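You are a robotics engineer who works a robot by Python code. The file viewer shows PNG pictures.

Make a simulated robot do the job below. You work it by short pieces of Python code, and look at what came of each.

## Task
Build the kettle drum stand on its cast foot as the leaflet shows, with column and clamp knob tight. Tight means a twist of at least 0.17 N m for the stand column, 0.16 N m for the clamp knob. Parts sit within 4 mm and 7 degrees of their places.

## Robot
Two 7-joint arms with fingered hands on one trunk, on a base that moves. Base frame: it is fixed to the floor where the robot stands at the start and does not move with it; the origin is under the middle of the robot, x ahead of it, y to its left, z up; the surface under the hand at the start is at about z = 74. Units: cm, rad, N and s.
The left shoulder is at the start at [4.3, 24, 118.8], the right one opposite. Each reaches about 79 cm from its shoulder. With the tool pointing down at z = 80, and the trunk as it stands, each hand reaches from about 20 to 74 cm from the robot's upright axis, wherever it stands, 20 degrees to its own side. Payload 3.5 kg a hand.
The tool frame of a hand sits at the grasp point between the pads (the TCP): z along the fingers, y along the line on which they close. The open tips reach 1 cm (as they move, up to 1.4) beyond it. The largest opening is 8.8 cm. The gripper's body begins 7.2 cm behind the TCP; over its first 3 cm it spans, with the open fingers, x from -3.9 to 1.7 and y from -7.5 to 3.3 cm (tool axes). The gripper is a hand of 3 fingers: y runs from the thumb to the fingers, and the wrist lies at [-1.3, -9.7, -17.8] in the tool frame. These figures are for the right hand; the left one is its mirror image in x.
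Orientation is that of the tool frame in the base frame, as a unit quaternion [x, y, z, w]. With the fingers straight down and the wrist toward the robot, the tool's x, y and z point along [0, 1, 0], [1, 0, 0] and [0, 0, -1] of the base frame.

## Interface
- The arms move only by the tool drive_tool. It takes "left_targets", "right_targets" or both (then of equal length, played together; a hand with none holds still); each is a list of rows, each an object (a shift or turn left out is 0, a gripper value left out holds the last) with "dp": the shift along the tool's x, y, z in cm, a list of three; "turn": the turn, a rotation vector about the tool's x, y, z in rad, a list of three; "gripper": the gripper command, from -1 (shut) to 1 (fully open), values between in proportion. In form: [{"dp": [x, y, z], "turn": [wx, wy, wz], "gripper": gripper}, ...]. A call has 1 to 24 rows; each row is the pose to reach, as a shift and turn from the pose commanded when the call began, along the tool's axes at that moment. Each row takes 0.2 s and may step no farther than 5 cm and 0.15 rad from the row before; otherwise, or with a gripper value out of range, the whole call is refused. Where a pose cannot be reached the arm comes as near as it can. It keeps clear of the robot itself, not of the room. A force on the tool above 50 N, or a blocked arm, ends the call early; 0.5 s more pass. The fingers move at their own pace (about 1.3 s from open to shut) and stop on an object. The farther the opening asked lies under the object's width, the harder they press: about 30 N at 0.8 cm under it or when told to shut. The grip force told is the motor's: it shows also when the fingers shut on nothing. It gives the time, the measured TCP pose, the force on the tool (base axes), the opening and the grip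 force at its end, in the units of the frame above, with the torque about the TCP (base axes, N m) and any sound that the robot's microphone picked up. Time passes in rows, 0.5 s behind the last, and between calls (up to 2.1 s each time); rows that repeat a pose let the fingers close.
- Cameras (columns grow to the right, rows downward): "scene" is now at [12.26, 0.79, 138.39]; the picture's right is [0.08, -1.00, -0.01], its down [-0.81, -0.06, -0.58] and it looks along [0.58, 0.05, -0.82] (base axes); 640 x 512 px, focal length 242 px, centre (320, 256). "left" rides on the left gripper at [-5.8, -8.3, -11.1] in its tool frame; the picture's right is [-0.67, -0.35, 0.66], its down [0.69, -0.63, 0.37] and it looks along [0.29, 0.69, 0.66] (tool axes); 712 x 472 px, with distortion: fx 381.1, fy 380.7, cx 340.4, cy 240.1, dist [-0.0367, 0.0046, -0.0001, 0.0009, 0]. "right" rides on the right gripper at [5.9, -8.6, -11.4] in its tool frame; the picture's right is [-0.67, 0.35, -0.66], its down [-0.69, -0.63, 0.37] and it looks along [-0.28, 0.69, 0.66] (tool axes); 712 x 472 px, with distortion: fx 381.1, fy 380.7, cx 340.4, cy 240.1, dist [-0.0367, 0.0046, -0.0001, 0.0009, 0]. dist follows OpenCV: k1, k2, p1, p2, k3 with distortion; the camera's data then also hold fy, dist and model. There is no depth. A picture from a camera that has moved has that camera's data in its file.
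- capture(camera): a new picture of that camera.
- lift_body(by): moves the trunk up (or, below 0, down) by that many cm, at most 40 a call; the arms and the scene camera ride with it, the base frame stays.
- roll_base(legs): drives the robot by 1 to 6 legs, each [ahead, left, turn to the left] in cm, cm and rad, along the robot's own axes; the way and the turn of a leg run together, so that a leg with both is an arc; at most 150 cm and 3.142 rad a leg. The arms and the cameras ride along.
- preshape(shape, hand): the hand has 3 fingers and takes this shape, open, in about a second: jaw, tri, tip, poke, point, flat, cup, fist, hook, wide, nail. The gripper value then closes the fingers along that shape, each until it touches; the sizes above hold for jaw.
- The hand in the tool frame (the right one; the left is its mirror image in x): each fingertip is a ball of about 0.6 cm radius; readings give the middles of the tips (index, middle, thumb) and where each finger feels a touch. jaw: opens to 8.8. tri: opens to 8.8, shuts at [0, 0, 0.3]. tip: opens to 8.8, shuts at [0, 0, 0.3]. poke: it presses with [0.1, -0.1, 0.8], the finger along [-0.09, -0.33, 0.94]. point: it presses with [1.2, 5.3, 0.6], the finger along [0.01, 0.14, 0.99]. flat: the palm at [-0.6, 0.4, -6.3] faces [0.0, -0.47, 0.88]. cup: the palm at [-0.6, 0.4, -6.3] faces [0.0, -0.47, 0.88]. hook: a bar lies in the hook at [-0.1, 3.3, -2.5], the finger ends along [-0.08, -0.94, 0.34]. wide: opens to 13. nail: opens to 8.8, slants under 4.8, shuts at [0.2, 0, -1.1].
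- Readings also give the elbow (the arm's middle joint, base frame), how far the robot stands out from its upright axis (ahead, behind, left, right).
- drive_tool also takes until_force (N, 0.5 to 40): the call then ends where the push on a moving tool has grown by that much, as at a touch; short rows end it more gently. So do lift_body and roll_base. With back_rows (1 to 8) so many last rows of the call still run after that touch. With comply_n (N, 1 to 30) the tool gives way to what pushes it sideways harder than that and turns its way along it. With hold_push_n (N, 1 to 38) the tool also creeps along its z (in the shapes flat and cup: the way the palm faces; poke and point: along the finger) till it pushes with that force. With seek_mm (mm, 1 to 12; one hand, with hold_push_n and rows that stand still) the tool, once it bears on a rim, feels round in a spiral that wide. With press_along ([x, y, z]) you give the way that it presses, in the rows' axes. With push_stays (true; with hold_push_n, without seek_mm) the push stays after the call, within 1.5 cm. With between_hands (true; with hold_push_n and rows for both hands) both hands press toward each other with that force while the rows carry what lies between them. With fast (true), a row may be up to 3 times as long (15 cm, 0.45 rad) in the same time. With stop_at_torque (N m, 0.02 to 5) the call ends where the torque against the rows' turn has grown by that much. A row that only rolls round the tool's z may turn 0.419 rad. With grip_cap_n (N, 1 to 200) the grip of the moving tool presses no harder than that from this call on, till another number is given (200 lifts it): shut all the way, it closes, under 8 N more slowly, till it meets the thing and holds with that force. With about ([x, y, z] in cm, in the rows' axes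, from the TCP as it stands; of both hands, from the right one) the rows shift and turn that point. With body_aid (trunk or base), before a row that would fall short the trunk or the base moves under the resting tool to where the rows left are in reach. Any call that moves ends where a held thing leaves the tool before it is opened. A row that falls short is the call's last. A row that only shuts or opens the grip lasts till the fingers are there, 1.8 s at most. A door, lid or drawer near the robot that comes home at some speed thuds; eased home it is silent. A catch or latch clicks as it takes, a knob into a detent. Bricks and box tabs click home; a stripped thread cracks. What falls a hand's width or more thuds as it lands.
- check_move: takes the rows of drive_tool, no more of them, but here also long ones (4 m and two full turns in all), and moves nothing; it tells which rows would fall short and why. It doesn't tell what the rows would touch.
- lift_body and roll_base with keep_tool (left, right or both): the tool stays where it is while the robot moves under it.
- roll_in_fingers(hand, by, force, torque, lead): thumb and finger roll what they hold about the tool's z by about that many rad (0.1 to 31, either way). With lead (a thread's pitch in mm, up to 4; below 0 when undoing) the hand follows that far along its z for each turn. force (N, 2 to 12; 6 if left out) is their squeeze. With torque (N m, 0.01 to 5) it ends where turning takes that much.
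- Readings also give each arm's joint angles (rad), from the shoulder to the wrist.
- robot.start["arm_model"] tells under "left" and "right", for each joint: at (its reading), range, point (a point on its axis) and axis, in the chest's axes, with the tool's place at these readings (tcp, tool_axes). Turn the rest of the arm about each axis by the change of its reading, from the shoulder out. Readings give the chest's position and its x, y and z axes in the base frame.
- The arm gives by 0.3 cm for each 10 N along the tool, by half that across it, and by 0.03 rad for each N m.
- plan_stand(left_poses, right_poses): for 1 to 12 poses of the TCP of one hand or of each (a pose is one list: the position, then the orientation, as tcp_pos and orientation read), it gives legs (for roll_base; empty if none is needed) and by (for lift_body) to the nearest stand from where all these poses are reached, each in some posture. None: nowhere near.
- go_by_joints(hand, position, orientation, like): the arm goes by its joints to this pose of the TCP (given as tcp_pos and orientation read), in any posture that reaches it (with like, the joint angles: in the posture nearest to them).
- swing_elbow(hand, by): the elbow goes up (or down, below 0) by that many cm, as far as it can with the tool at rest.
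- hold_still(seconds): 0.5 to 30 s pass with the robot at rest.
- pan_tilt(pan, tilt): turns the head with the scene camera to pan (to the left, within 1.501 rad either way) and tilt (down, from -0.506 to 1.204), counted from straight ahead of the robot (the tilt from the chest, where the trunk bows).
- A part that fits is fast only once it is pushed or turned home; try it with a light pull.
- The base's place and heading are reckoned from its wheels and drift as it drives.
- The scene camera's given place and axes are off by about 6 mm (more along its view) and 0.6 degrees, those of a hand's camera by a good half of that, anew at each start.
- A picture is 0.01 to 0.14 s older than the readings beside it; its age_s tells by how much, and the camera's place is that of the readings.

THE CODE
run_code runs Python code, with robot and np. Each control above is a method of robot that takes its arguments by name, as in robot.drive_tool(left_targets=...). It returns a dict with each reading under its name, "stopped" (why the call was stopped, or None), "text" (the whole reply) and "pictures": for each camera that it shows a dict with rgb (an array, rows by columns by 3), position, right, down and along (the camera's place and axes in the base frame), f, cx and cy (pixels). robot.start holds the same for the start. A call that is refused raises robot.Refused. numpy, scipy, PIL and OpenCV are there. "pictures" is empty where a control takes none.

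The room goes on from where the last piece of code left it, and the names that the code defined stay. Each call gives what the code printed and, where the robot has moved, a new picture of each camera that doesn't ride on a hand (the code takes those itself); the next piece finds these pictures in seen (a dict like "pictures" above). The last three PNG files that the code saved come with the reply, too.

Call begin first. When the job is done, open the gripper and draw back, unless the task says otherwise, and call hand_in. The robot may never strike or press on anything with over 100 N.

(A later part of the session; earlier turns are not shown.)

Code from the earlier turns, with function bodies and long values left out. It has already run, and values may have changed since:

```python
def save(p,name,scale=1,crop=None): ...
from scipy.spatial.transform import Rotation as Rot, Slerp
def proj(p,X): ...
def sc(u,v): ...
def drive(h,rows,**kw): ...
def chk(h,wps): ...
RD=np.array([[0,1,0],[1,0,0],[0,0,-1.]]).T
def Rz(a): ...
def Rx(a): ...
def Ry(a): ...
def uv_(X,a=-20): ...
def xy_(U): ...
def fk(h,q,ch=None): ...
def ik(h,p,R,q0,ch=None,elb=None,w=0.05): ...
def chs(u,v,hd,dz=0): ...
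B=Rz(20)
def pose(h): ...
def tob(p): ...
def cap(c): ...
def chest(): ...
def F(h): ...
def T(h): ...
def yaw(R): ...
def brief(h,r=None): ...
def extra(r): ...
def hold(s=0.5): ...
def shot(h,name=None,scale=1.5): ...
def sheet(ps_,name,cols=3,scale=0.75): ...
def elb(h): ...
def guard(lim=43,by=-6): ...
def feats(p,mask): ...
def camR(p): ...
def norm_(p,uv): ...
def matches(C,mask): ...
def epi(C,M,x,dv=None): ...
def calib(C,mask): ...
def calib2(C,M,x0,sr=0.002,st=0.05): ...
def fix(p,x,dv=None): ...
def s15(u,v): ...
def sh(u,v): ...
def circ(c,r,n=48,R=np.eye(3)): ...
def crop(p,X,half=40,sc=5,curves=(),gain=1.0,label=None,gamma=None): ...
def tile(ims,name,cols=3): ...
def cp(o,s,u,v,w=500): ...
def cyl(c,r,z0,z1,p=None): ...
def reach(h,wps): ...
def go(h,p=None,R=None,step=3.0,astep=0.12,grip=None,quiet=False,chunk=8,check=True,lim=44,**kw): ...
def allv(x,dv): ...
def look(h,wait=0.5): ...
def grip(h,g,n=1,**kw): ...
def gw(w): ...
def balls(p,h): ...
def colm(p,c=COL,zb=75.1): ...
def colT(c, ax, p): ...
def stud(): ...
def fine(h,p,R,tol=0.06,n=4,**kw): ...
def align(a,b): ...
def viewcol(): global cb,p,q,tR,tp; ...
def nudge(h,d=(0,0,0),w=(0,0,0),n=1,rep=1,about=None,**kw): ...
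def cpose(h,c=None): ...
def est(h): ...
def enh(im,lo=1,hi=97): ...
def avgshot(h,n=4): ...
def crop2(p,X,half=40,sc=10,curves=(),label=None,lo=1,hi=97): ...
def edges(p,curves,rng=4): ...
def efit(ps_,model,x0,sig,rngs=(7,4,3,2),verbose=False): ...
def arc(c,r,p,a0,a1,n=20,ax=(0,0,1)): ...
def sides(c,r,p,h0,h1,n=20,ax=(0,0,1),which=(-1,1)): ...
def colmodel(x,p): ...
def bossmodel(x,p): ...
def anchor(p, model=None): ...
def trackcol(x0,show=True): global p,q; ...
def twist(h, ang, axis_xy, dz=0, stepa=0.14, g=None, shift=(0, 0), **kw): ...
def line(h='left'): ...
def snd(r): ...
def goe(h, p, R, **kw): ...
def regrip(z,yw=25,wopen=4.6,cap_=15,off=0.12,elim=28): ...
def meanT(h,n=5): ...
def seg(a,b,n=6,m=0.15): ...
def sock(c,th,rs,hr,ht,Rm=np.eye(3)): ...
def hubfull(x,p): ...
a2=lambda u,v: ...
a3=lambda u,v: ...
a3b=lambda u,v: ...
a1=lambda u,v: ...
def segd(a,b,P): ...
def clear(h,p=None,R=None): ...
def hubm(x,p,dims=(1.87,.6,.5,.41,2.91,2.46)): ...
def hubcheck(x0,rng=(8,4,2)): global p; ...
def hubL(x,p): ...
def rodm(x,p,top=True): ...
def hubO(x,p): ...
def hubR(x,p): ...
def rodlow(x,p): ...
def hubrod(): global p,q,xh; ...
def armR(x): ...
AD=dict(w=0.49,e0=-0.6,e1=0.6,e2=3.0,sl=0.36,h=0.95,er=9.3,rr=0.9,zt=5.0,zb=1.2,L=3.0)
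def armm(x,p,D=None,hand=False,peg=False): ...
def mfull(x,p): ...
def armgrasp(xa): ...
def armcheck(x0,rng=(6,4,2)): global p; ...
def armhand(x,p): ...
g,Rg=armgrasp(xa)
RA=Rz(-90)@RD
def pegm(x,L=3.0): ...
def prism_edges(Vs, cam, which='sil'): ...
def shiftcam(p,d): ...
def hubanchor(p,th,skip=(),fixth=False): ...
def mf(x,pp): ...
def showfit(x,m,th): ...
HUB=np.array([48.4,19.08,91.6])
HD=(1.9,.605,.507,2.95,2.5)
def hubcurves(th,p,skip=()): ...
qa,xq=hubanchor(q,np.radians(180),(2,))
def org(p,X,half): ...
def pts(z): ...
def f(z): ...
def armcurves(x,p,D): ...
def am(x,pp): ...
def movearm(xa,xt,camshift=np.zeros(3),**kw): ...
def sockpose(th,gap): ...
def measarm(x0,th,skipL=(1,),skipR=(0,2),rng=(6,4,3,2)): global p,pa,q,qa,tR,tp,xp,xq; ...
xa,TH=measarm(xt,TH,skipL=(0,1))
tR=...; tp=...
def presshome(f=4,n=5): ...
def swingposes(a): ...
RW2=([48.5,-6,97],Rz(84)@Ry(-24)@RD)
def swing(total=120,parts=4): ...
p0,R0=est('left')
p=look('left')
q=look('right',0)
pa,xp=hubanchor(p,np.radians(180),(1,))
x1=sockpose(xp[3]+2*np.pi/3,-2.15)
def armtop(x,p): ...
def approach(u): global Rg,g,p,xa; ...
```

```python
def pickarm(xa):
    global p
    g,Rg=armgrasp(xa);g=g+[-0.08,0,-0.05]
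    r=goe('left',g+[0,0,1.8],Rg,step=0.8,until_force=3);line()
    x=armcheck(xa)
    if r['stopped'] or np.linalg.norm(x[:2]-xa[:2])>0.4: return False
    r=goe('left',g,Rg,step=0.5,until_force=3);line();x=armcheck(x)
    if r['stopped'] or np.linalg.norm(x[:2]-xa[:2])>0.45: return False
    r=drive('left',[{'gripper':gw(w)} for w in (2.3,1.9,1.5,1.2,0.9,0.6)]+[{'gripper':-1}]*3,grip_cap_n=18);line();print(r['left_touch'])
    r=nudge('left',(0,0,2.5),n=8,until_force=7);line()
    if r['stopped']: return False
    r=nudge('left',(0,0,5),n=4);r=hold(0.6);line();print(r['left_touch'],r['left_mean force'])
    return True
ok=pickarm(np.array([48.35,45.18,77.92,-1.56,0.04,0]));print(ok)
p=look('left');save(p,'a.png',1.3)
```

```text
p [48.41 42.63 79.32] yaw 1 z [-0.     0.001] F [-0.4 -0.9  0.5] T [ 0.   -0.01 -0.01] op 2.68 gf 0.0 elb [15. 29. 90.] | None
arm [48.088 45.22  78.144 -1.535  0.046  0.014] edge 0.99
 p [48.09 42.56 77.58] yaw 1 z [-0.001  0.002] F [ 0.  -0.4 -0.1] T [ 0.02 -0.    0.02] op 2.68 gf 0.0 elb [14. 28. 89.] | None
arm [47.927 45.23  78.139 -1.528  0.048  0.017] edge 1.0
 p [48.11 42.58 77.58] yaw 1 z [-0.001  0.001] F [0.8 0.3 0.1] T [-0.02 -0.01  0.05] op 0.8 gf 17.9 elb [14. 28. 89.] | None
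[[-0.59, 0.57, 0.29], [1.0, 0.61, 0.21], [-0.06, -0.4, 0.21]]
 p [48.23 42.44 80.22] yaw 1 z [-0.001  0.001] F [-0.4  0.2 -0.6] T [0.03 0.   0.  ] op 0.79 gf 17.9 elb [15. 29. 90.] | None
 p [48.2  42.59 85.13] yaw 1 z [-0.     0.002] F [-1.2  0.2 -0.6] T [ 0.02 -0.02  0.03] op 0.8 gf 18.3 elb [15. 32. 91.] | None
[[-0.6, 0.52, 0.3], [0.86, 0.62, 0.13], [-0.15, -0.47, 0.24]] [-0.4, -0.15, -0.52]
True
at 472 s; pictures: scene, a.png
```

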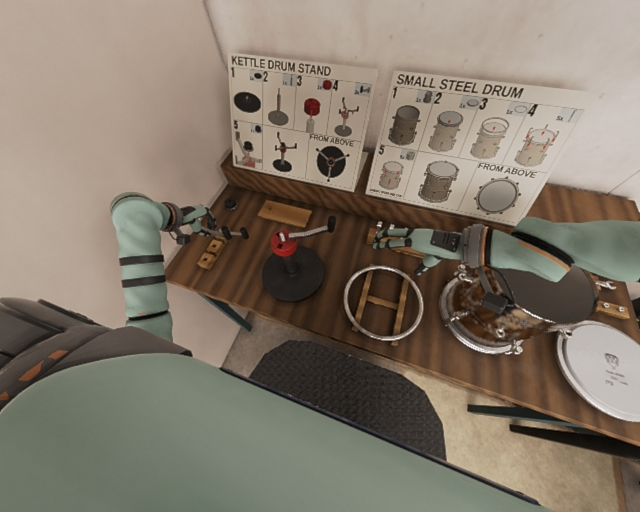

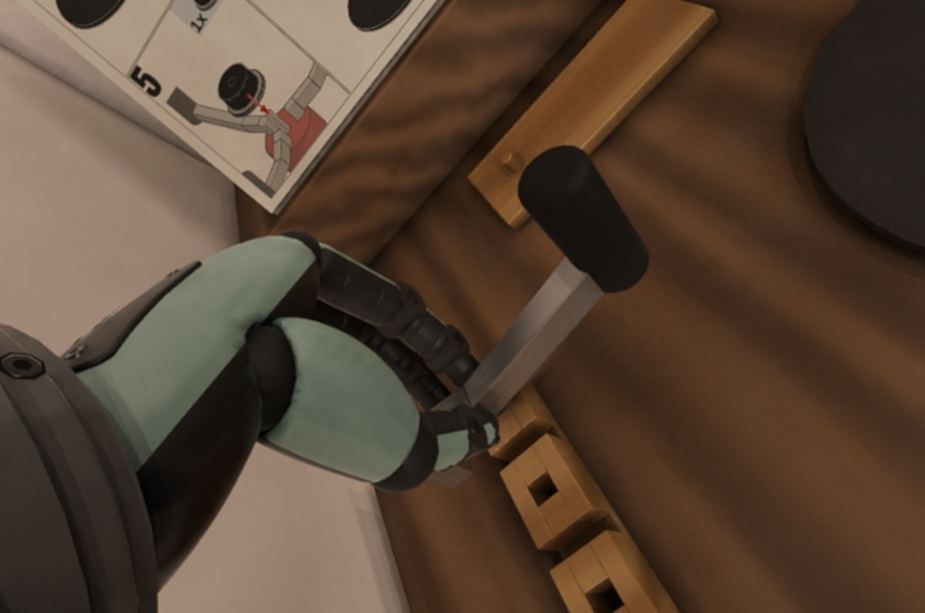

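```python
RW=([47.5,-1,96],Rz(84)@Ry(-24)@RD)
go('right',*RW,quiet=True)
def carry():
    go('left',[45,38,95],Rz(-30)@RD,step=2,astep=0.1,quiet=True,lim=42)
    go('left',[42.5,28,100],RA,step=2,astep=0.1,quiet=True,lim=43)
    go('left',[43.3,19.1,98.3],RA,step=2)
carry()
def tiltR(t): return Rot.from_rotvec([t[0],t[1],0]).as_matrix()
def hubc(th,t,p,skip=()):
    Rm=tiltR(t);ax=Rm[:,2];c=HUB;rs,hr,ht,R,H=HD
    cs=[arc(c-H*ax,R-.02,p,-55,55,24,ax)]+sides(c,R,p,-2.1,-0.4,8,ax)
    if p['cam']!='left': cs+=[arc(c,R-.04,p,200,255,10,ax)]
    for k in range(3):
        if k not in skip: cs+=sock(c,th+k*2*np.pi/3,rs,hr,ht,Rm)
    return cs
def hubjoint(p,q,th,t=(0,0),skipL=(1,),skipR=(1,2)):
    def m(x,pp): return [c+(x[:3] if pp['cam']=='left' else x[3:6]) for c in hubc(x[6],x[7:9],pp,skipL if pp['cam']=='left' else skipR)]
    x=efit([p,q],m,[0,0,0,0,0,-.2,th,*t],[.12,.12,.08,.15,.15,.15,.05,.03,.03],(6,4,3,2))
    return shiftcam(p,-x[:3]),shiftcam(q,-x[3:6]),x
def score(x,m,cams): 
    sc=[]
    for c in cams:
        for cur,(uv,n,w) in zip(m(x,c),edges(c,m(x,c),2)): sc.append(w*np.exp(-(np.sum((proj(c,cur)-uv)*n,1)/0.8)**2))
    return np.concatenate(sc).mean()
def sockpose(th,gap,t=(0,0)):
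    Rm=tiltR(t);o=HUB+Rm@[1.9*np.cos(th),1.9*np.sin(th),gap+AD['L']]
    e=Rot.from_matrix(Rm@Rz(np.degrees(th))).as_euler('ZYX');e[0]%=2*np.pi;return np.r_[o,e]
def measarm(x0,th,t,skipL,skipR,rng=(6,4,3,2)):
    global p,q,pa,qa,tp,tR,xj
    hold(0.5);p=avgshot('left',2);q=avgshot('right',2);tp,tR=est('left')
    pa,qa,xj=hubjoint(p,q,th,t,skipL,skipR);th=xj[6];t=xj[7:9]
    if x0 is None:
        best=None
        for pit in(3,8,13,18):
            for rol in(-4,2):
                x1=np.r_[0,0,0,np.radians([(yaw(tR)-90)%360,pit,rol])];x1[:3]=tp+tR@[0,0.1,0.22]-armR(x1)@[2.5,0,-0.55]
                x=efit([pa,qa],am,x1,[.3,.3,.3,.05,.08,.08],(9,6,4,2));s=score(x,am,[pa,qa])
                if best is None or s>best[0]: best=(s,x)
        x=best[1]
    else: x=efit([pa,qa],am,x0,[.3,.3,.3,.05,.08,.08],rng)
    b=x[:3]+armR(x)@[0,0,-AD['L']];sp=sockpose(th,-AD['L'],t)
    print('peg end - socket',b-sp[:3],'ang diff',np.degrees(x[3:6]-sp[3:6]).round(1),'th %.1f'%np.degrees(th),'hub tilt',np.degrees(t).round(1),'anch',xj[:6].round(2),'score %.2f'%score(x,am,[pa,qa]))
    tile([crop2(pa,tp+[-1.5,0,-1],165,3,am(x,pa)+hubc(th,t,pa,skipL),hi=99),crop2(qa,tp+[0,0,-1],99,5,am(x,qa)+hubc(th,t,qa,skipR),hi=99)],'a.png',2)
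    return x,th,t
xa,TH,TL=measarm(None,np.radians(180),(0,0),(1,),(1,2))
```

```text
elbow lowered to [21. 40. 96.]
left p [43.259 19.033 98.54 ] yaw -89.8 z [ 0.001 -0.004 -1.   ] F [ 0.6  0.6 -0.2] T [-0.044 -0.026 -0.02 ] open 0.83 gf 17.5 elb [25. 40. 98.] stop None
   err [-0.041 -0.067  0.24 ] 0.005
peg end - socket [-0.024  0.096  4.252] ang diff [ 1.4 13.5  2.6] th 178.8 hub tilt [3.4 2.7] anch [ 0.03 -0.13  0.18  0.09  0.49 -0.18] score 0.75
at 481 s; pictures: scene, a.png
```

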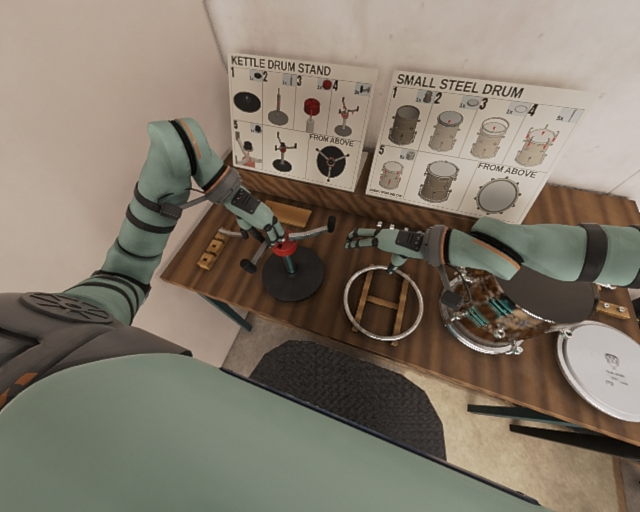

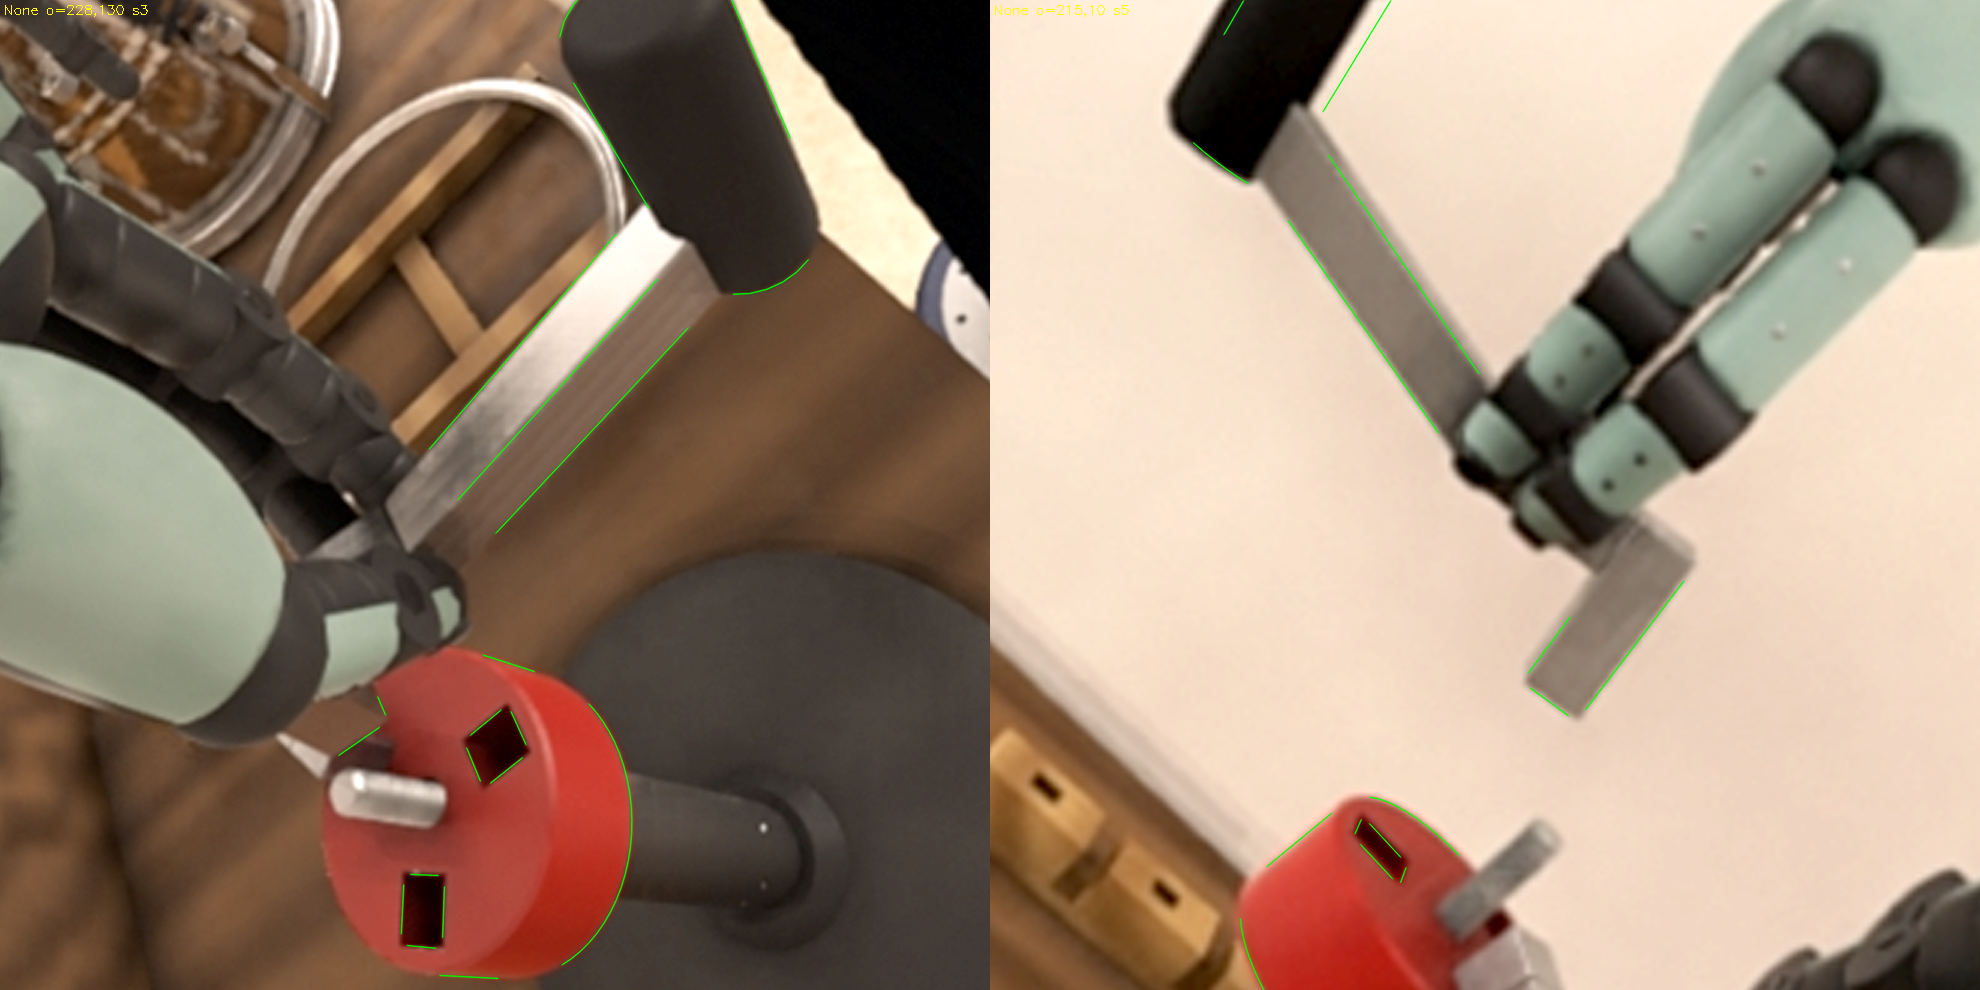

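```python
def hubjoint(p,q,th,t=(0,0),skipL=(1,),skipR=(1,2)):
    def m(x,pp): return [c+x[:3]+(0 if pp['cam']=='left' else x[3:6]) for c in hubc(x[6],x[7:9],pp,skipL if pp['cam']=='left' else skipR)]
    x=efit([p,q],m,[0,0,0,0,.1,-.2,th,*t],[.12,.12,.04,.05,.012,.05,.05,.03,.03],(6,4,3,2))
    return shiftcam(p,-x[:3]),shiftcam(q,-x[:3]-x[3:6]),x
xa,TH,TL=measarm(xa,TH,TL,(1,),(1,2),(8,5,3,2))
xt=sockpose(TH,1.0,TL);r=movearm(xa,xt,until_force=3);line()
xa,TH,TL=measarm(xt,TH,TL,(1,),(0,1,2))
```

```text
peg end - socket [-0.028  0.079  4.17 ] ang diff [ 1.2 13.3  1.4] th 178.7 hub tilt [3.1 2.5] anch [ 0.01 -0.11  0.23 -0.02  0.1  -0.21] score 0.71
 p [44.18 18.91 95.89] yaw -91 z [-0.224  0.02 ] F [-0.2 -0.6 -0.7] T [-0.02 -0.03 -0.01] op 0.81 gf 17.7 elb [ 27.  41. 100.] | None
peg end - socket [ 0.163 -0.083  0.993] ang diff [-0.7  0.2 -0.6] th 178.7 hub tilt [2.9 2.3] anch [ 0.06 -0.14  0.21 -0.07  0.1  -0.19] score 0.75
at 483 s; pictures: scene, a.png
```

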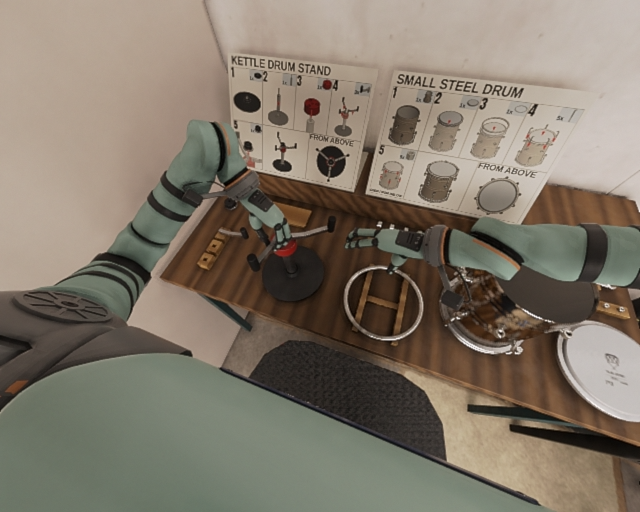

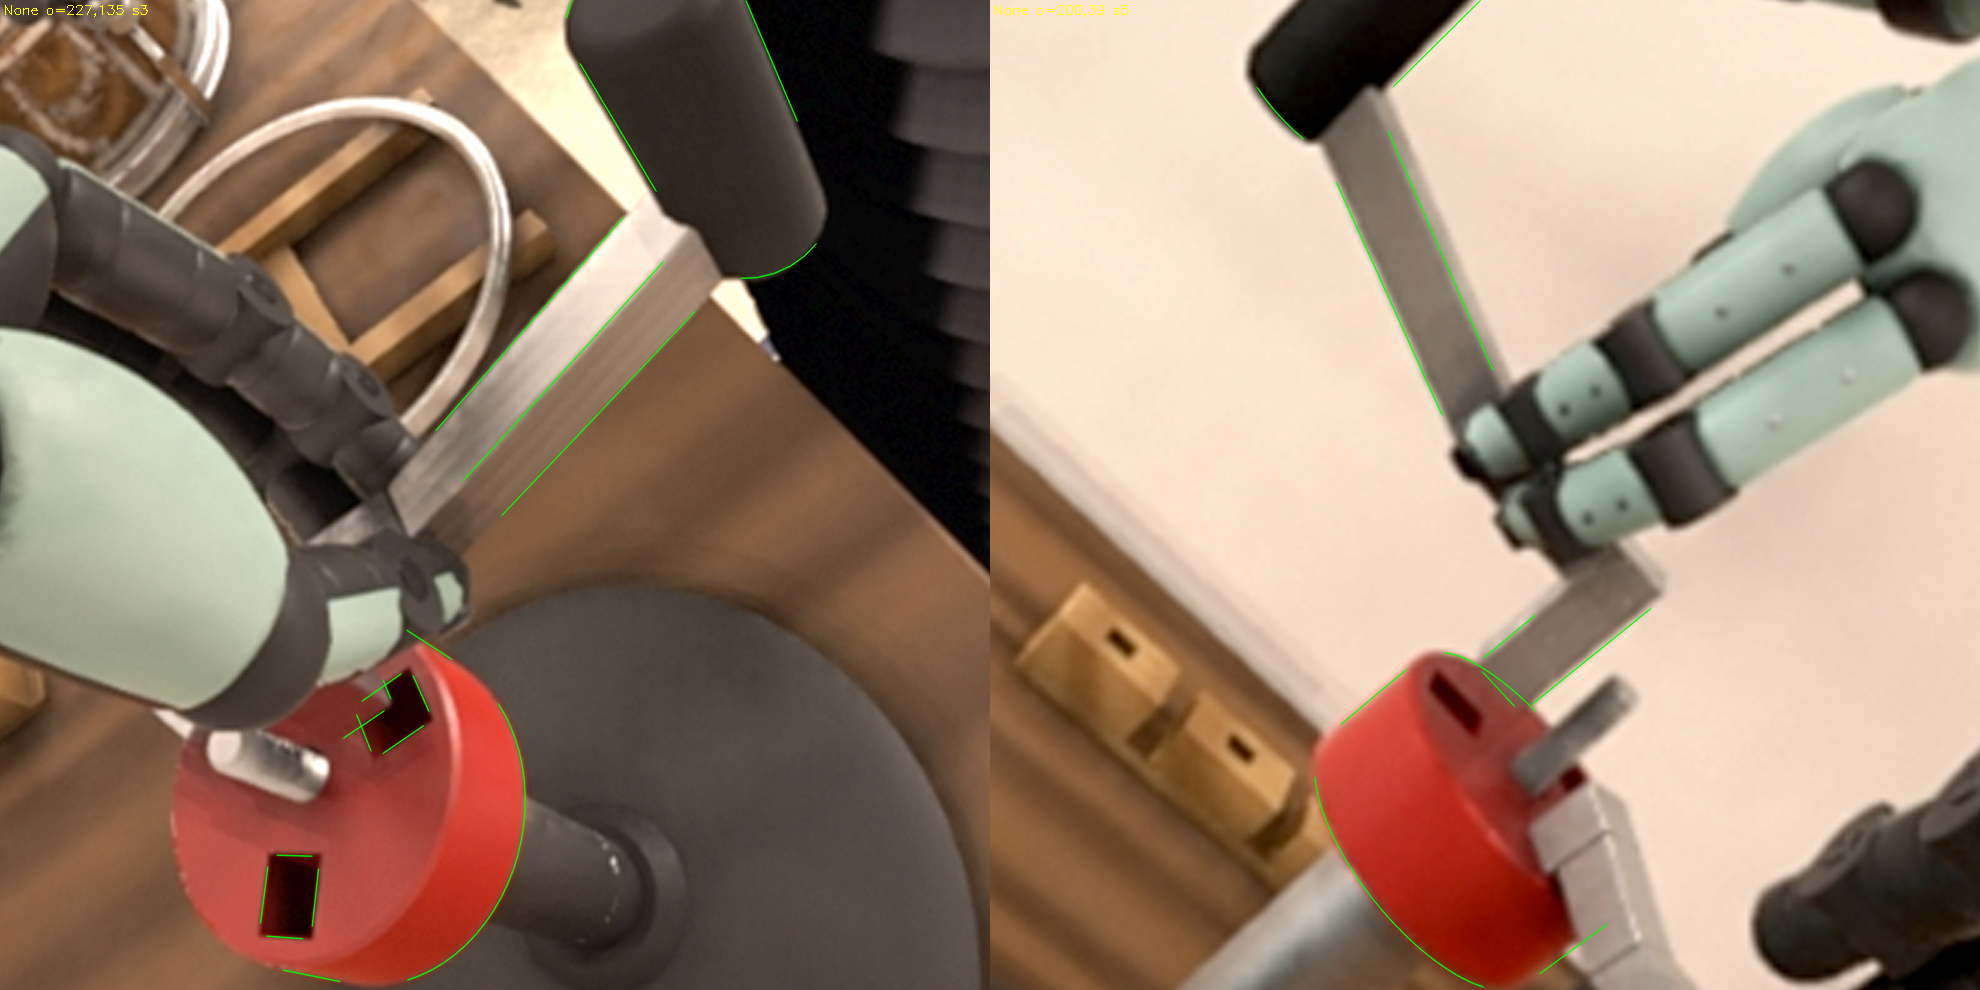

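```python
def insert(skipL,skipR):
    global xa,TH,TL,p,q,tp,tR
    xt=sockpose(TH,0.5,TL);r=movearm(xa,xt,until_force=3)
    xa,TH,TL=measarm(xt,TH,TL,skipL,skipR)
    ax=tiltR(TL)[:,2];b=xa[:3]+armR(xa)@[0,0,-AD['L']];d=sockpose(TH,-AD['L'],TL)[:3]-b;e=d-ax*(d@ax);print('lateral',e)
    if np.linalg.norm(e)>0.17: return None
    if np.linalg.norm(e)>0.03: nudge('left',e)
    z0=est('left')[0][2]
    r=nudge('left',-3.0*(0.7*ax+0.3*np.array([0,0,1])),n=18,until_force=3.5);line();dn=z0-est('left')[0][2];print('down',dn);snd(r)
    p=look('left');q=look('right',0);tp,tR=est('left')
    tile([crop2(p,tp+[-1.5,0,-1],165,3,hi=99),crop2(q,tp+[0,0,-1],99,5,hi=99)],'a.png',2)
    return dn
dn=insert((0,1),(0,1,2))
```

```text
peg end - socket [-0.022  0.004  0.482] ang diff [ 0.2 -1.1 -0.9] th 178.7 hub tilt [2.9 1.7] anch [-0.14 -0.12  0.24  0.11  0.1  -0.2 ] score 0.72
lateral [ 0.037 -0.028 -0.003]
 p [44.02 19.06 94.27] yaw -91 z [-0.233  0.015] F [-1.1  0.  -1.4] T [ 0.02  0.01 -0.01] op 0.79 gf 18.5 elb [27. 40. 99.] | stopped in row 8 (left hand): the force on the tool changed by as much as was asked; the commanded pose now lies on the row's line, as far along as the tool got
down 1.1114275237025737
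   | left joints allow a turn about the tool's z of: [0.873, -1.396]
at 488 s; pictures: scene, a.png
```

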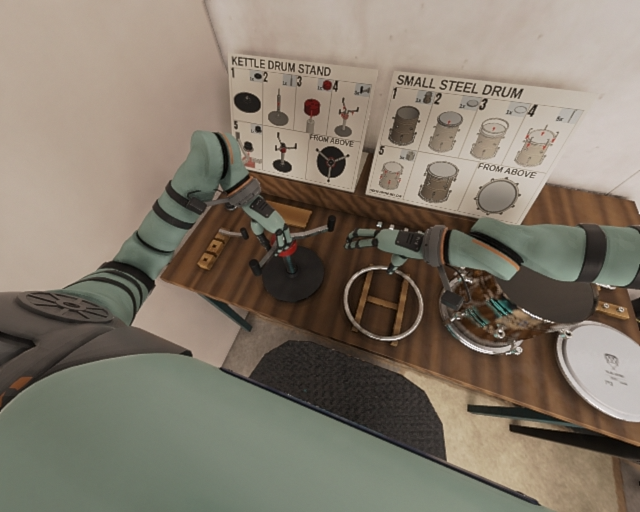

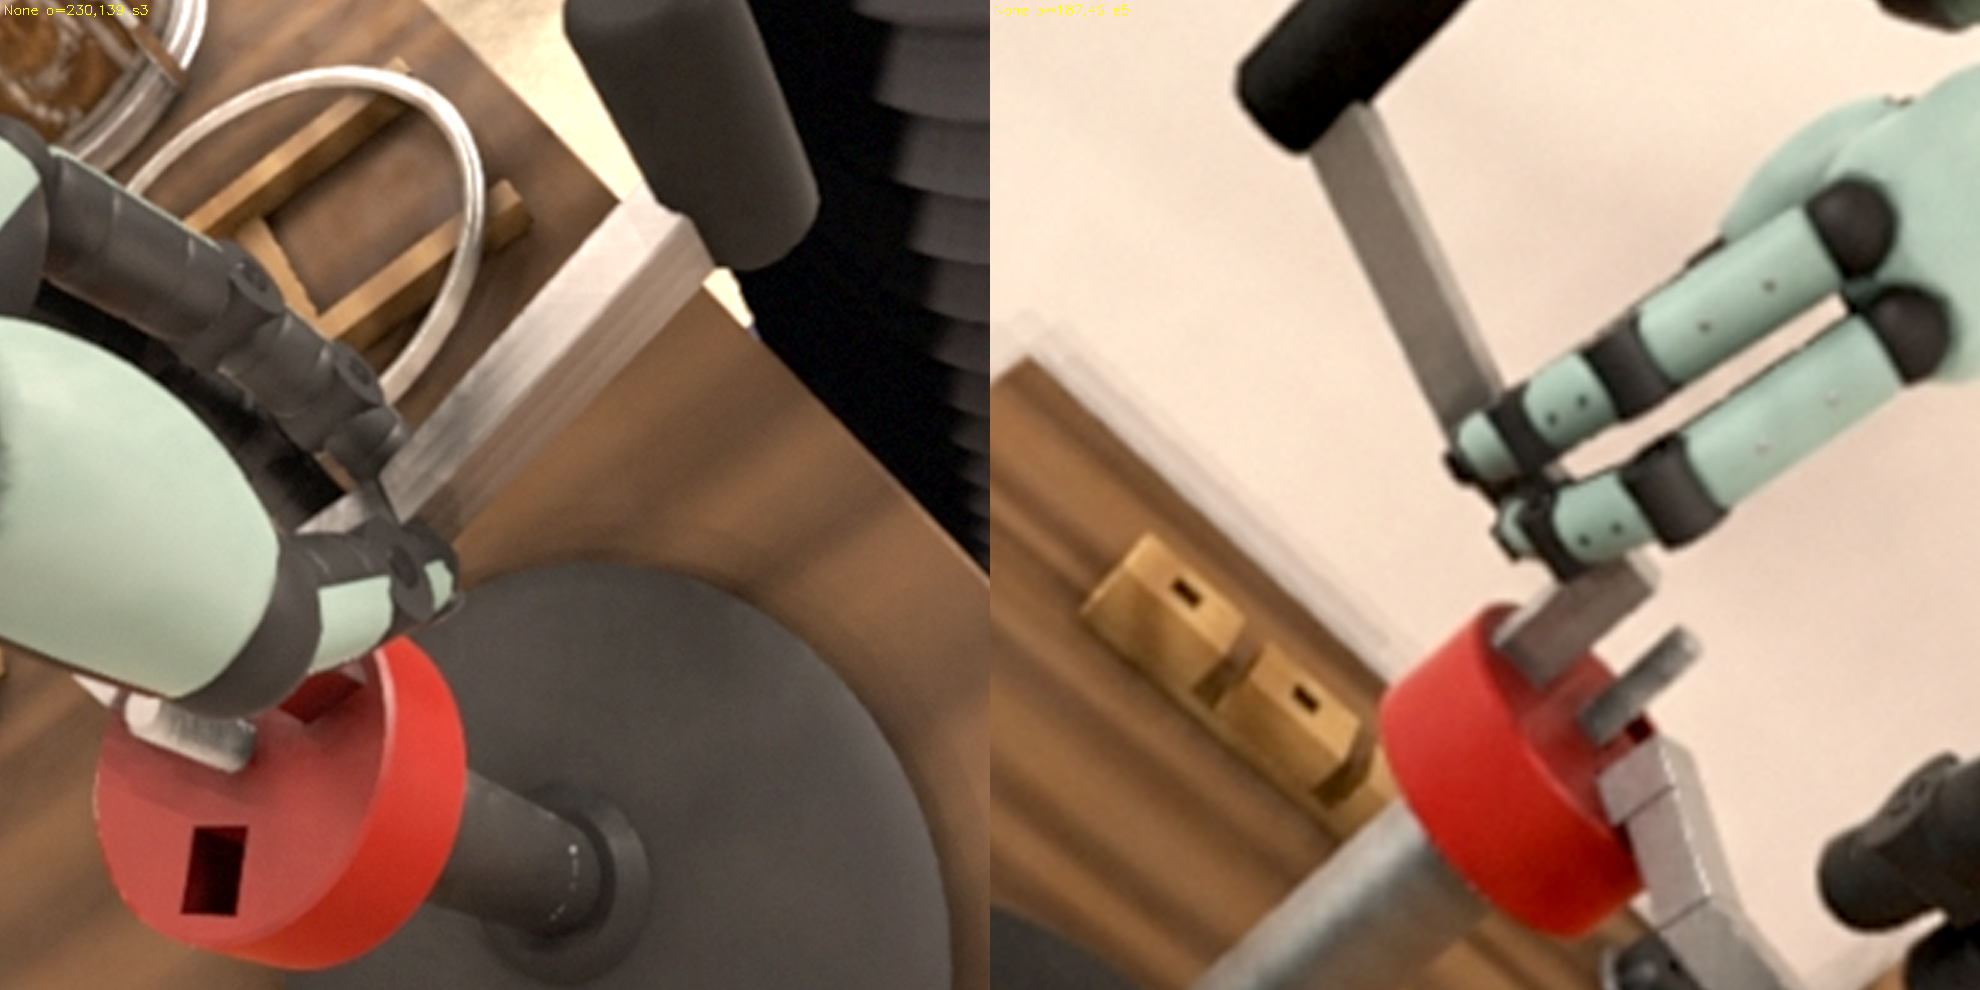

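```python
z0=est('left')[0][2]
for i in range(3):
    rem=1.75-(z0-est('left')[0][2])
    if rem<0.25: break
    f=B@hold(0.5)['left_mean force']
    r=nudge('left',(np.clip(f[0]*0.03,-.06,.06)-0.02*rem,np.clip(f[1]*0.03,-.06,.06)+0.02*rem,-rem-0.1),n=10,until_force=5);line();print('down',z0-est('left')[0][2])
p=look('left');q=look('right',0);tp,tR=est('left')
tile([crop2(p,tp+[-1.5,0,-1],165,3,hi=99),crop2(q,tp+[0,0,-1],99,5,hi=99)],'a.png',2)
```

```text
p [43.89 18.89 92.58] yaw -91 z [-0.231  0.014] F [-1.1  1.   2. ] T [ 0.02 -0.05  0.02] op 0.79 gf 18.4 elb [26. 39. 98.] | None
down 1.7255405494845917
at 491 s; pictures: scene, a.png
```

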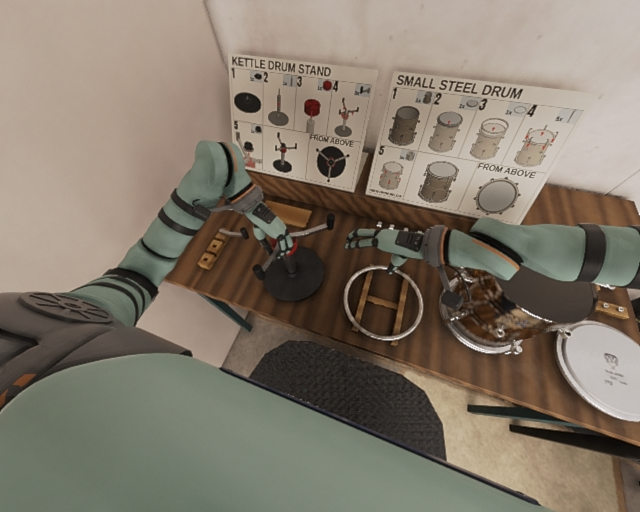

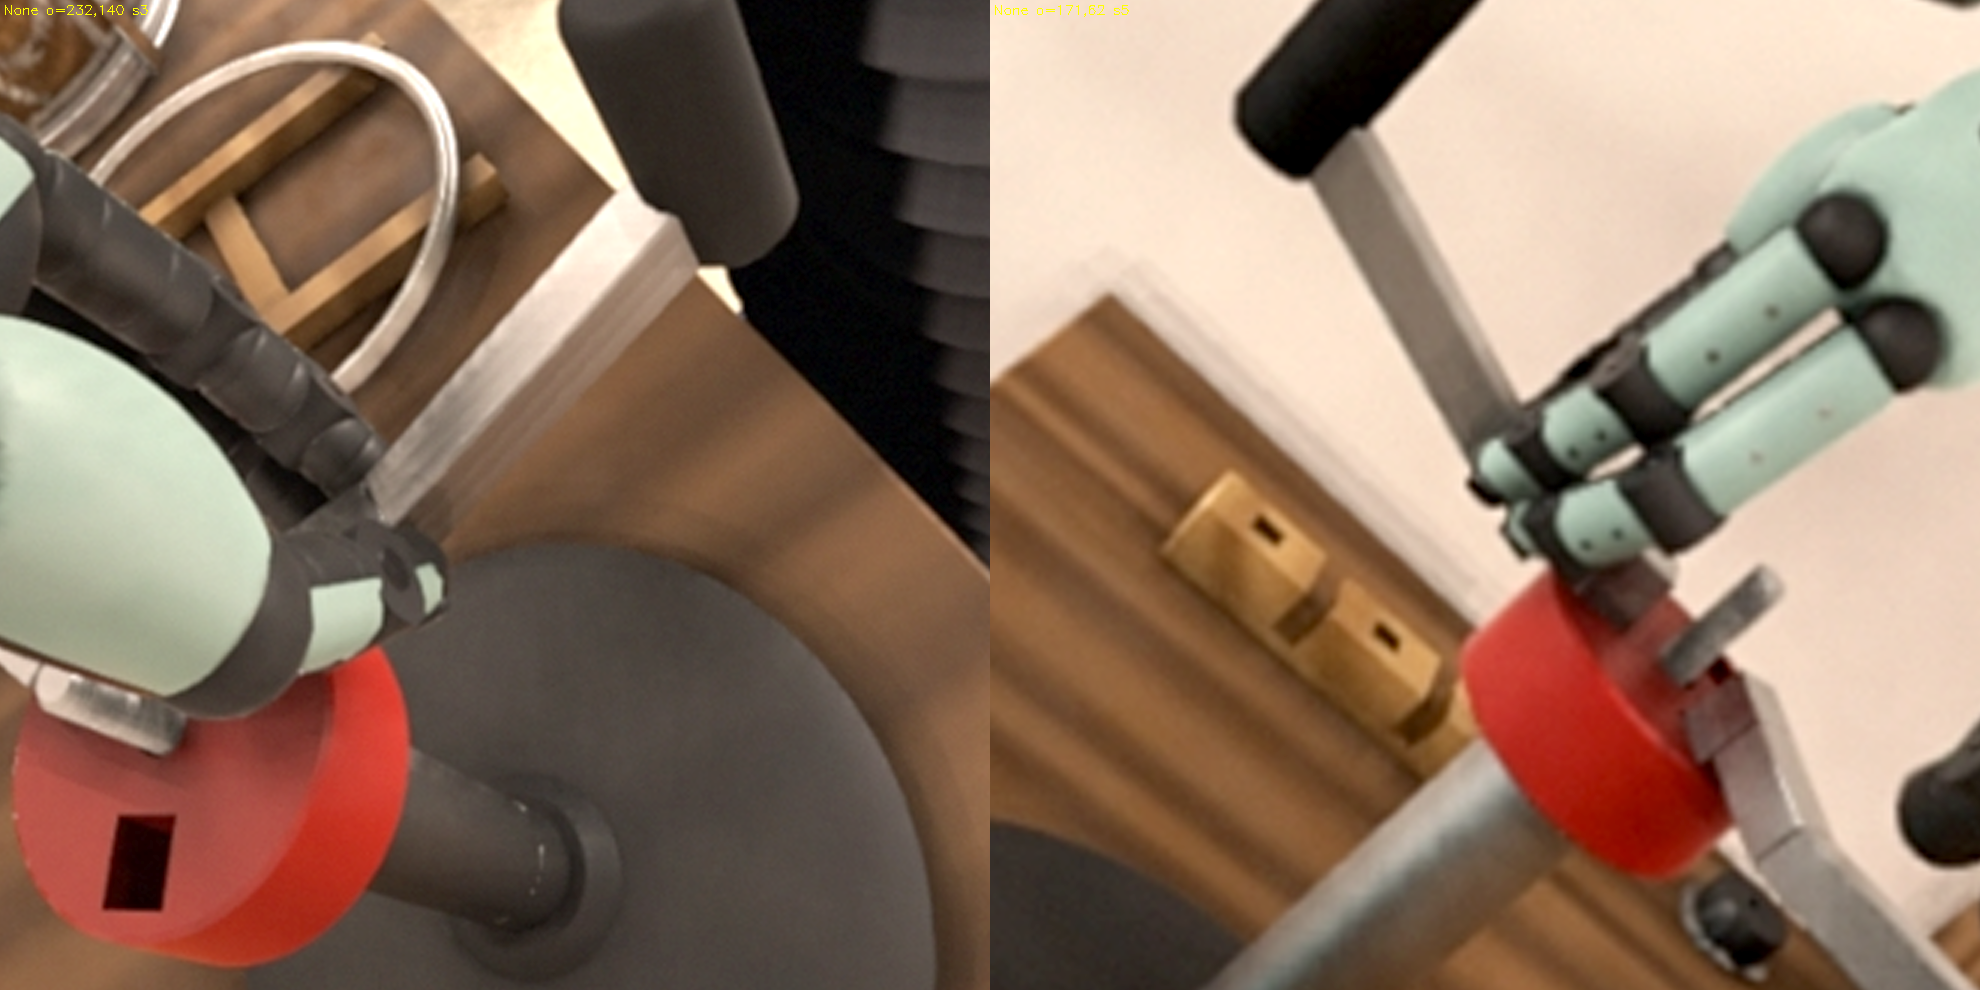

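```python
presshome(4);nudge('left',(0,0,0.1))
print(reach('left',swingposes(120)))
go('right',*RW2,quiet=True)
r=swing()
if not r['stopped']:
    r=drive('left',[{'gripper':gw(w)} for w in(1.4,2.0,2.6,3.0,3.0)]);line()
    p0,R0=est('left');print(reach('left',[(p0+[0,0,4],R0),(p0+[1.5,0,8],R0),([53,22,101],RD),([50,30,101],Rz(-30)@RD)]))
    go('left',p0+[0,0,4],R0,step=1,until_force=4)
q=look('right');save(q,'a.png',1.5)
```

```text
p [43.84 18.93 92.59] yaw -91 z [-0.23   0.014] F [-4.1  0.4  3.6] T [ 0.   -0.03 -0.03] op 0.72 gf 17.9 elb [26. 39. 98.] | None
   | left joints allow a turn about the tool's z of: [1.047, -1.571]
  sank 0.02
(True, 'every row is in reach')
 p [44.45 16.63 92.69] yaw -61 z [-0.209 -0.109] F [-2.5 -0.6  1.1] T [0.01 0.   0.01] op 0.73 gf 18.1 elb [22. 37. 94.] | None
 p [46.15 15.03 92.69] yaw -31 z [-0.129 -0.195] F [-2.6 -1.1  1.2] T [-0.02  0.    0.04] op 0.73 gf 18.1 elb [20. 33. 92.] | None
 p [48.42 14.44 92.66] yaw -0 z [-0.012 -0.234] F [-3.1  0.9  0.6] T [0.03 0.04 0.12] op 0.69 gf 18.7 elb [20. 28. 90.] | None
 p [50.7  14.99 92.62] yaw 29 z [ 0.104 -0.208] F [-0.8 -0.6  2.1] T [0.02 0.03 0.03] op 0.69 gf 17.6 elb [22. 26. 90.] | None
 p [50.73 15.01 92.6 ] yaw 29 z [ 0.103 -0.209] F [ 0.3  0.5 -0.1] T [-0.02  0.    0.  ] op 2.96 gf 0.1 elb [22. 26. 90.] | None
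(True, 'every row is in reach')
left p [50.799 15.041 96.72 ] yaw 29.2 z [ 0.103 -0.208 -0.973] F [ 0.1  0.4 -0.6] T [-0.02   0.025 -0.04 ] open 2.96 gf 0.1 elb [25. 21. 90.] stop None
   err [0.071 0.033 0.118] 0.001
at 506 s; pictures: scene, a.png
```

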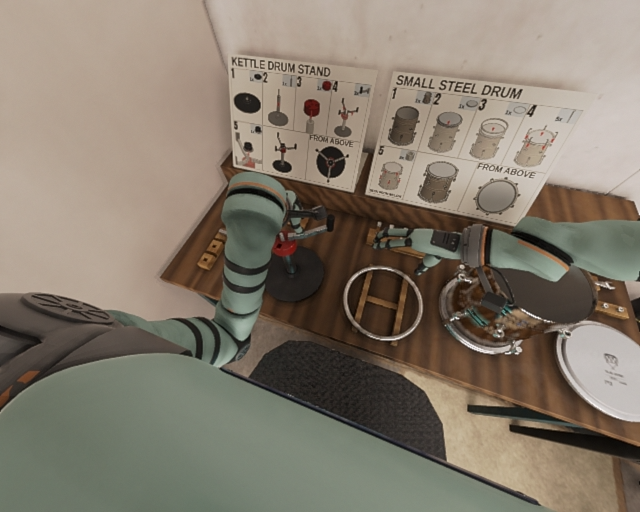

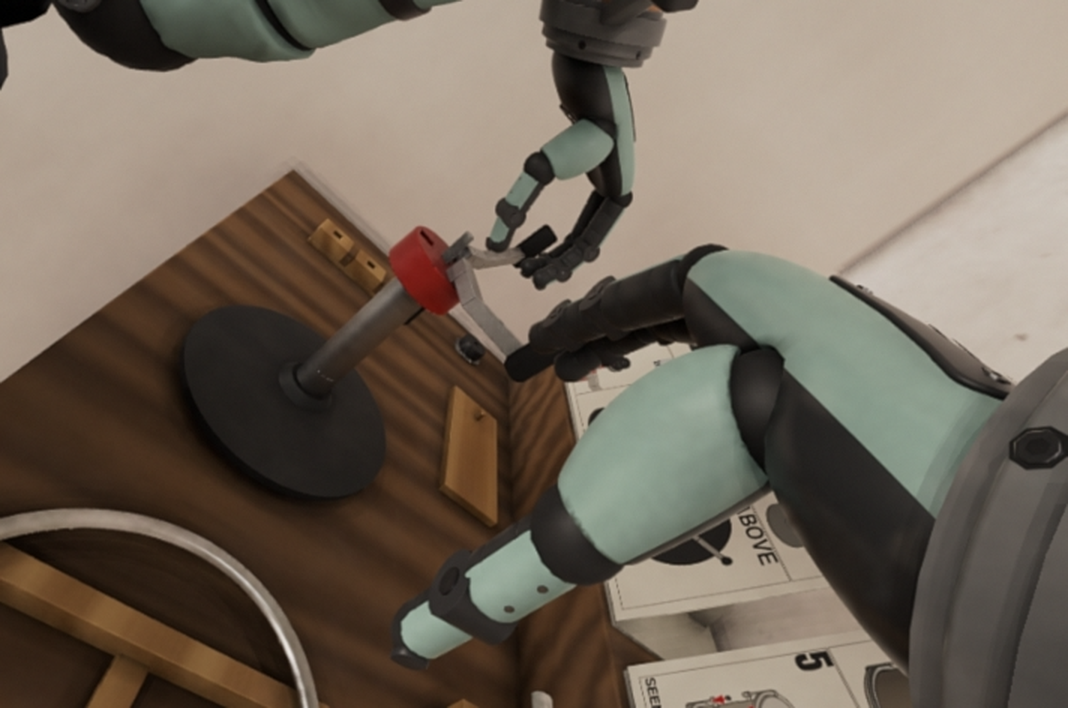

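```python
go('left',p0+[1.5,0,8.5],R0,step=1.5,until_force=4,quiet=True)
go('left',[53,22,101.5],RD,step=2,until_force=4,quiet=True)
go('left',[52,38,101.5],RD,step=2,until_force=4,lim=42)
approach(53.3)
```

```text
Traceback (most recent call last):
  File "code80", line 2, in <module>
    go('left',p0+[1.5,0,8.5],R0,step=1.5,until_force=4,quiet=True)
    ~~^^^^^^^^^^^^^^^^^^^^^^^^^^^^^^^^^^^^^^^^^^^^^^^^^^^^^^^^^^^^
  File "code20", line 12, in go
    if not ok: raise RuntimeError(t)
               ^^^^^^^^^^^^^^^^^^^^^
RuntimeError: left hand would fall short: row 1 (row 1: the arm would meet the robot's body; short by 2.0 cm and 0.0 rad; another posture of the arm reaches the last pose; with body_aid the robot looks for a place from which the rows are in reach)
at 506 s; pictures: scene
```

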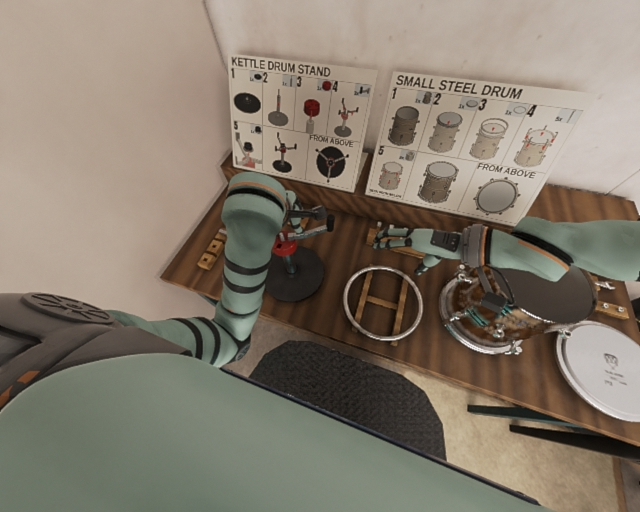

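```python
print(reach('left',[([53.5,18.5,99],Rz(0)@RD),([54,22,101.5],Rz(-10)@RD),([52,38,101.5],Rz(-10)@RD)]))
go('left',[53.5,18.5,99],RD,step=1.5,until_force=4)
go('left',[54,22,101.5],Rz(-10)@RD,step=2,until_force=4,quiet=True)
go('left',[52,38,101.5],Rz(-10)@RD,step=2,until_force=4,lim=42)
approach(53.3)
```

```text
(True, 'every row is in reach')
left p [53.393 18.646 98.92 ] yaw 0.2 z [ 0.002 -0.001 -1.   ] F [0.  0.2 0.6] T [-0.009 -0.003  0.   ] open 2.96 gf 0.1 elb [30. 31. 94.] stop None
   err [-0.107  0.146 -0.08 ] 0.004
left p [ 51.913  38.178 101.46 ] yaw -10.0 z [-0.001 -0.002 -1.   ] F [ 0.5 -0.4  0.7] T [ 0.015  0.016 -0.03 ] open 2.96 gf 0.1 elb [24. 40. 98.] stop None
   err [-0.087  0.178 -0.04 ] 0.002
left p [53.429 42.667 82.   ] yaw -0.0 z [ 0.006 -0.002 -1.   ] F [-0.9 -0.4 -0.4] T [ 0.003 -0.009  0.03 ] open 2.77 gf 0.1 elb [20. 31. 91.] stop None
   err [ 0.129 -0.033 -0.   ] 0.011
  fit med 0.21
[53.241 45.237 77.82  -1.555  0.028  0.013] [53.396 42.794 81.898]
at 525 s; pictures: scene, a.png
```

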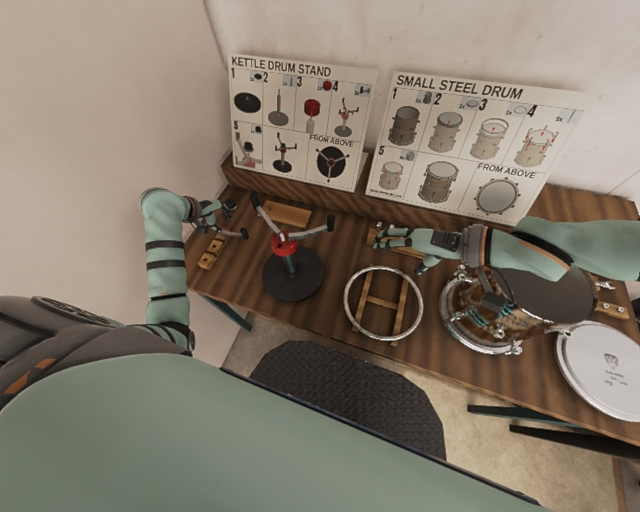

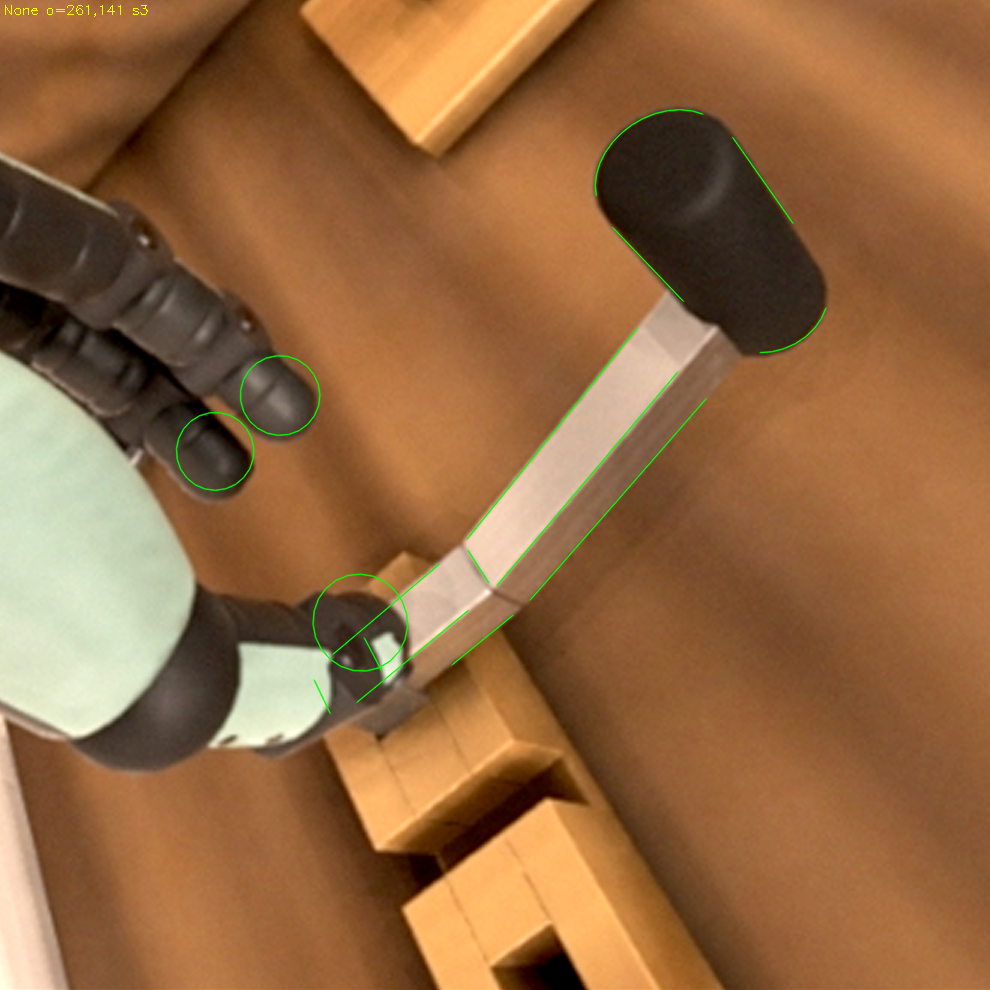

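```python
ok=pickarm(np.array([53.28,45.2,77.88,-1.56,0.035,0]));print(ok)
if ok:
    go('left',[47,42,90],Rz(-10)@RD,step=2,quiet=True,lim=42)
    go('right',*RW,quiet=True)
    carry()
    xa,TH,TL=measarm(None,np.radians(179),(0,0.05),(1,2),(1,2))
```

```text
p [53.27 42.56 79.51] yaw 1 z [0.002 0.002] F [-0.4  0.1  0.2] T [0.01 0.   0.01] op 2.77 gf 0.0 elb [19. 30. 90.] | None
arm [53.022 45.215 78.238 -1.534  0.048  0.02 ] edge 1.0
 p [53.21 42.71 77.38] yaw 1 z [0.001 0.003] F [ 0.3 -0.1 -0.7] T [-0.03 -0.   -0.01] op 2.77 gf 0.1 elb [19. 29. 90.] | None
arm [52.992 45.351 78.111 -1.521  0.054  0.022] edge 0.98
 p [53.23 42.72 77.4 ] yaw 1 z [0.002 0.003] F [ 0.6 -0.3  0.2] T [ 0.01 -0.01  0.02] op 1.11 gf 18.0 elb [19. 29. 90.] | None
[[-0.44, 0.68, 0.32], [0.87, 0.58, 0.31], [0.01, -0.41, 0.06]]
 p [53.25 42.59 79.92] yaw 1 z [-0.004  0.   ] F [ 0.   0.9 -0.5] T [0.02 0.03 0.  ] op 1.1 gf 17.7 elb [19. 30. 91.] | None
 p [53.26 42.66 85.02] yaw 1 z [-0.005  0.   ] F [ 0.2  0.4 -0.1] T [0.05 0.03 0.03] op 1.11 gf 18.0 elb [20. 31. 91.] | None
[[-0.34, 0.64, 0.18], [0.97, 0.57, 0.13], [-0.04, -0.46, 0.12]] [0.32, 0.33, -0.65]
True
  elbow lowered to [21. 40. 96.]
left p [43.201 19.076 98.37 ] yaw -89.8 z [-0.003 -0.005 -1.   ] F [-0.2 -0.8 -0.7] T [0.   0.   0.04] open 0.99 gf 17.6 elb [25. 41. 98.] stop None
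   err [-0.099 -0.024  0.07 ] 0.007
peg end - socket [-0.324 -0.171  4.033] ang diff [-0.2 13.6 -3. ] th 177.8 hub tilt [-0.1  4.4] anch [ 0.05  0.04  0.22  0.21  0.1  -0.2 ] score 0.74
at 545 s; pictures: scene, a.png
```

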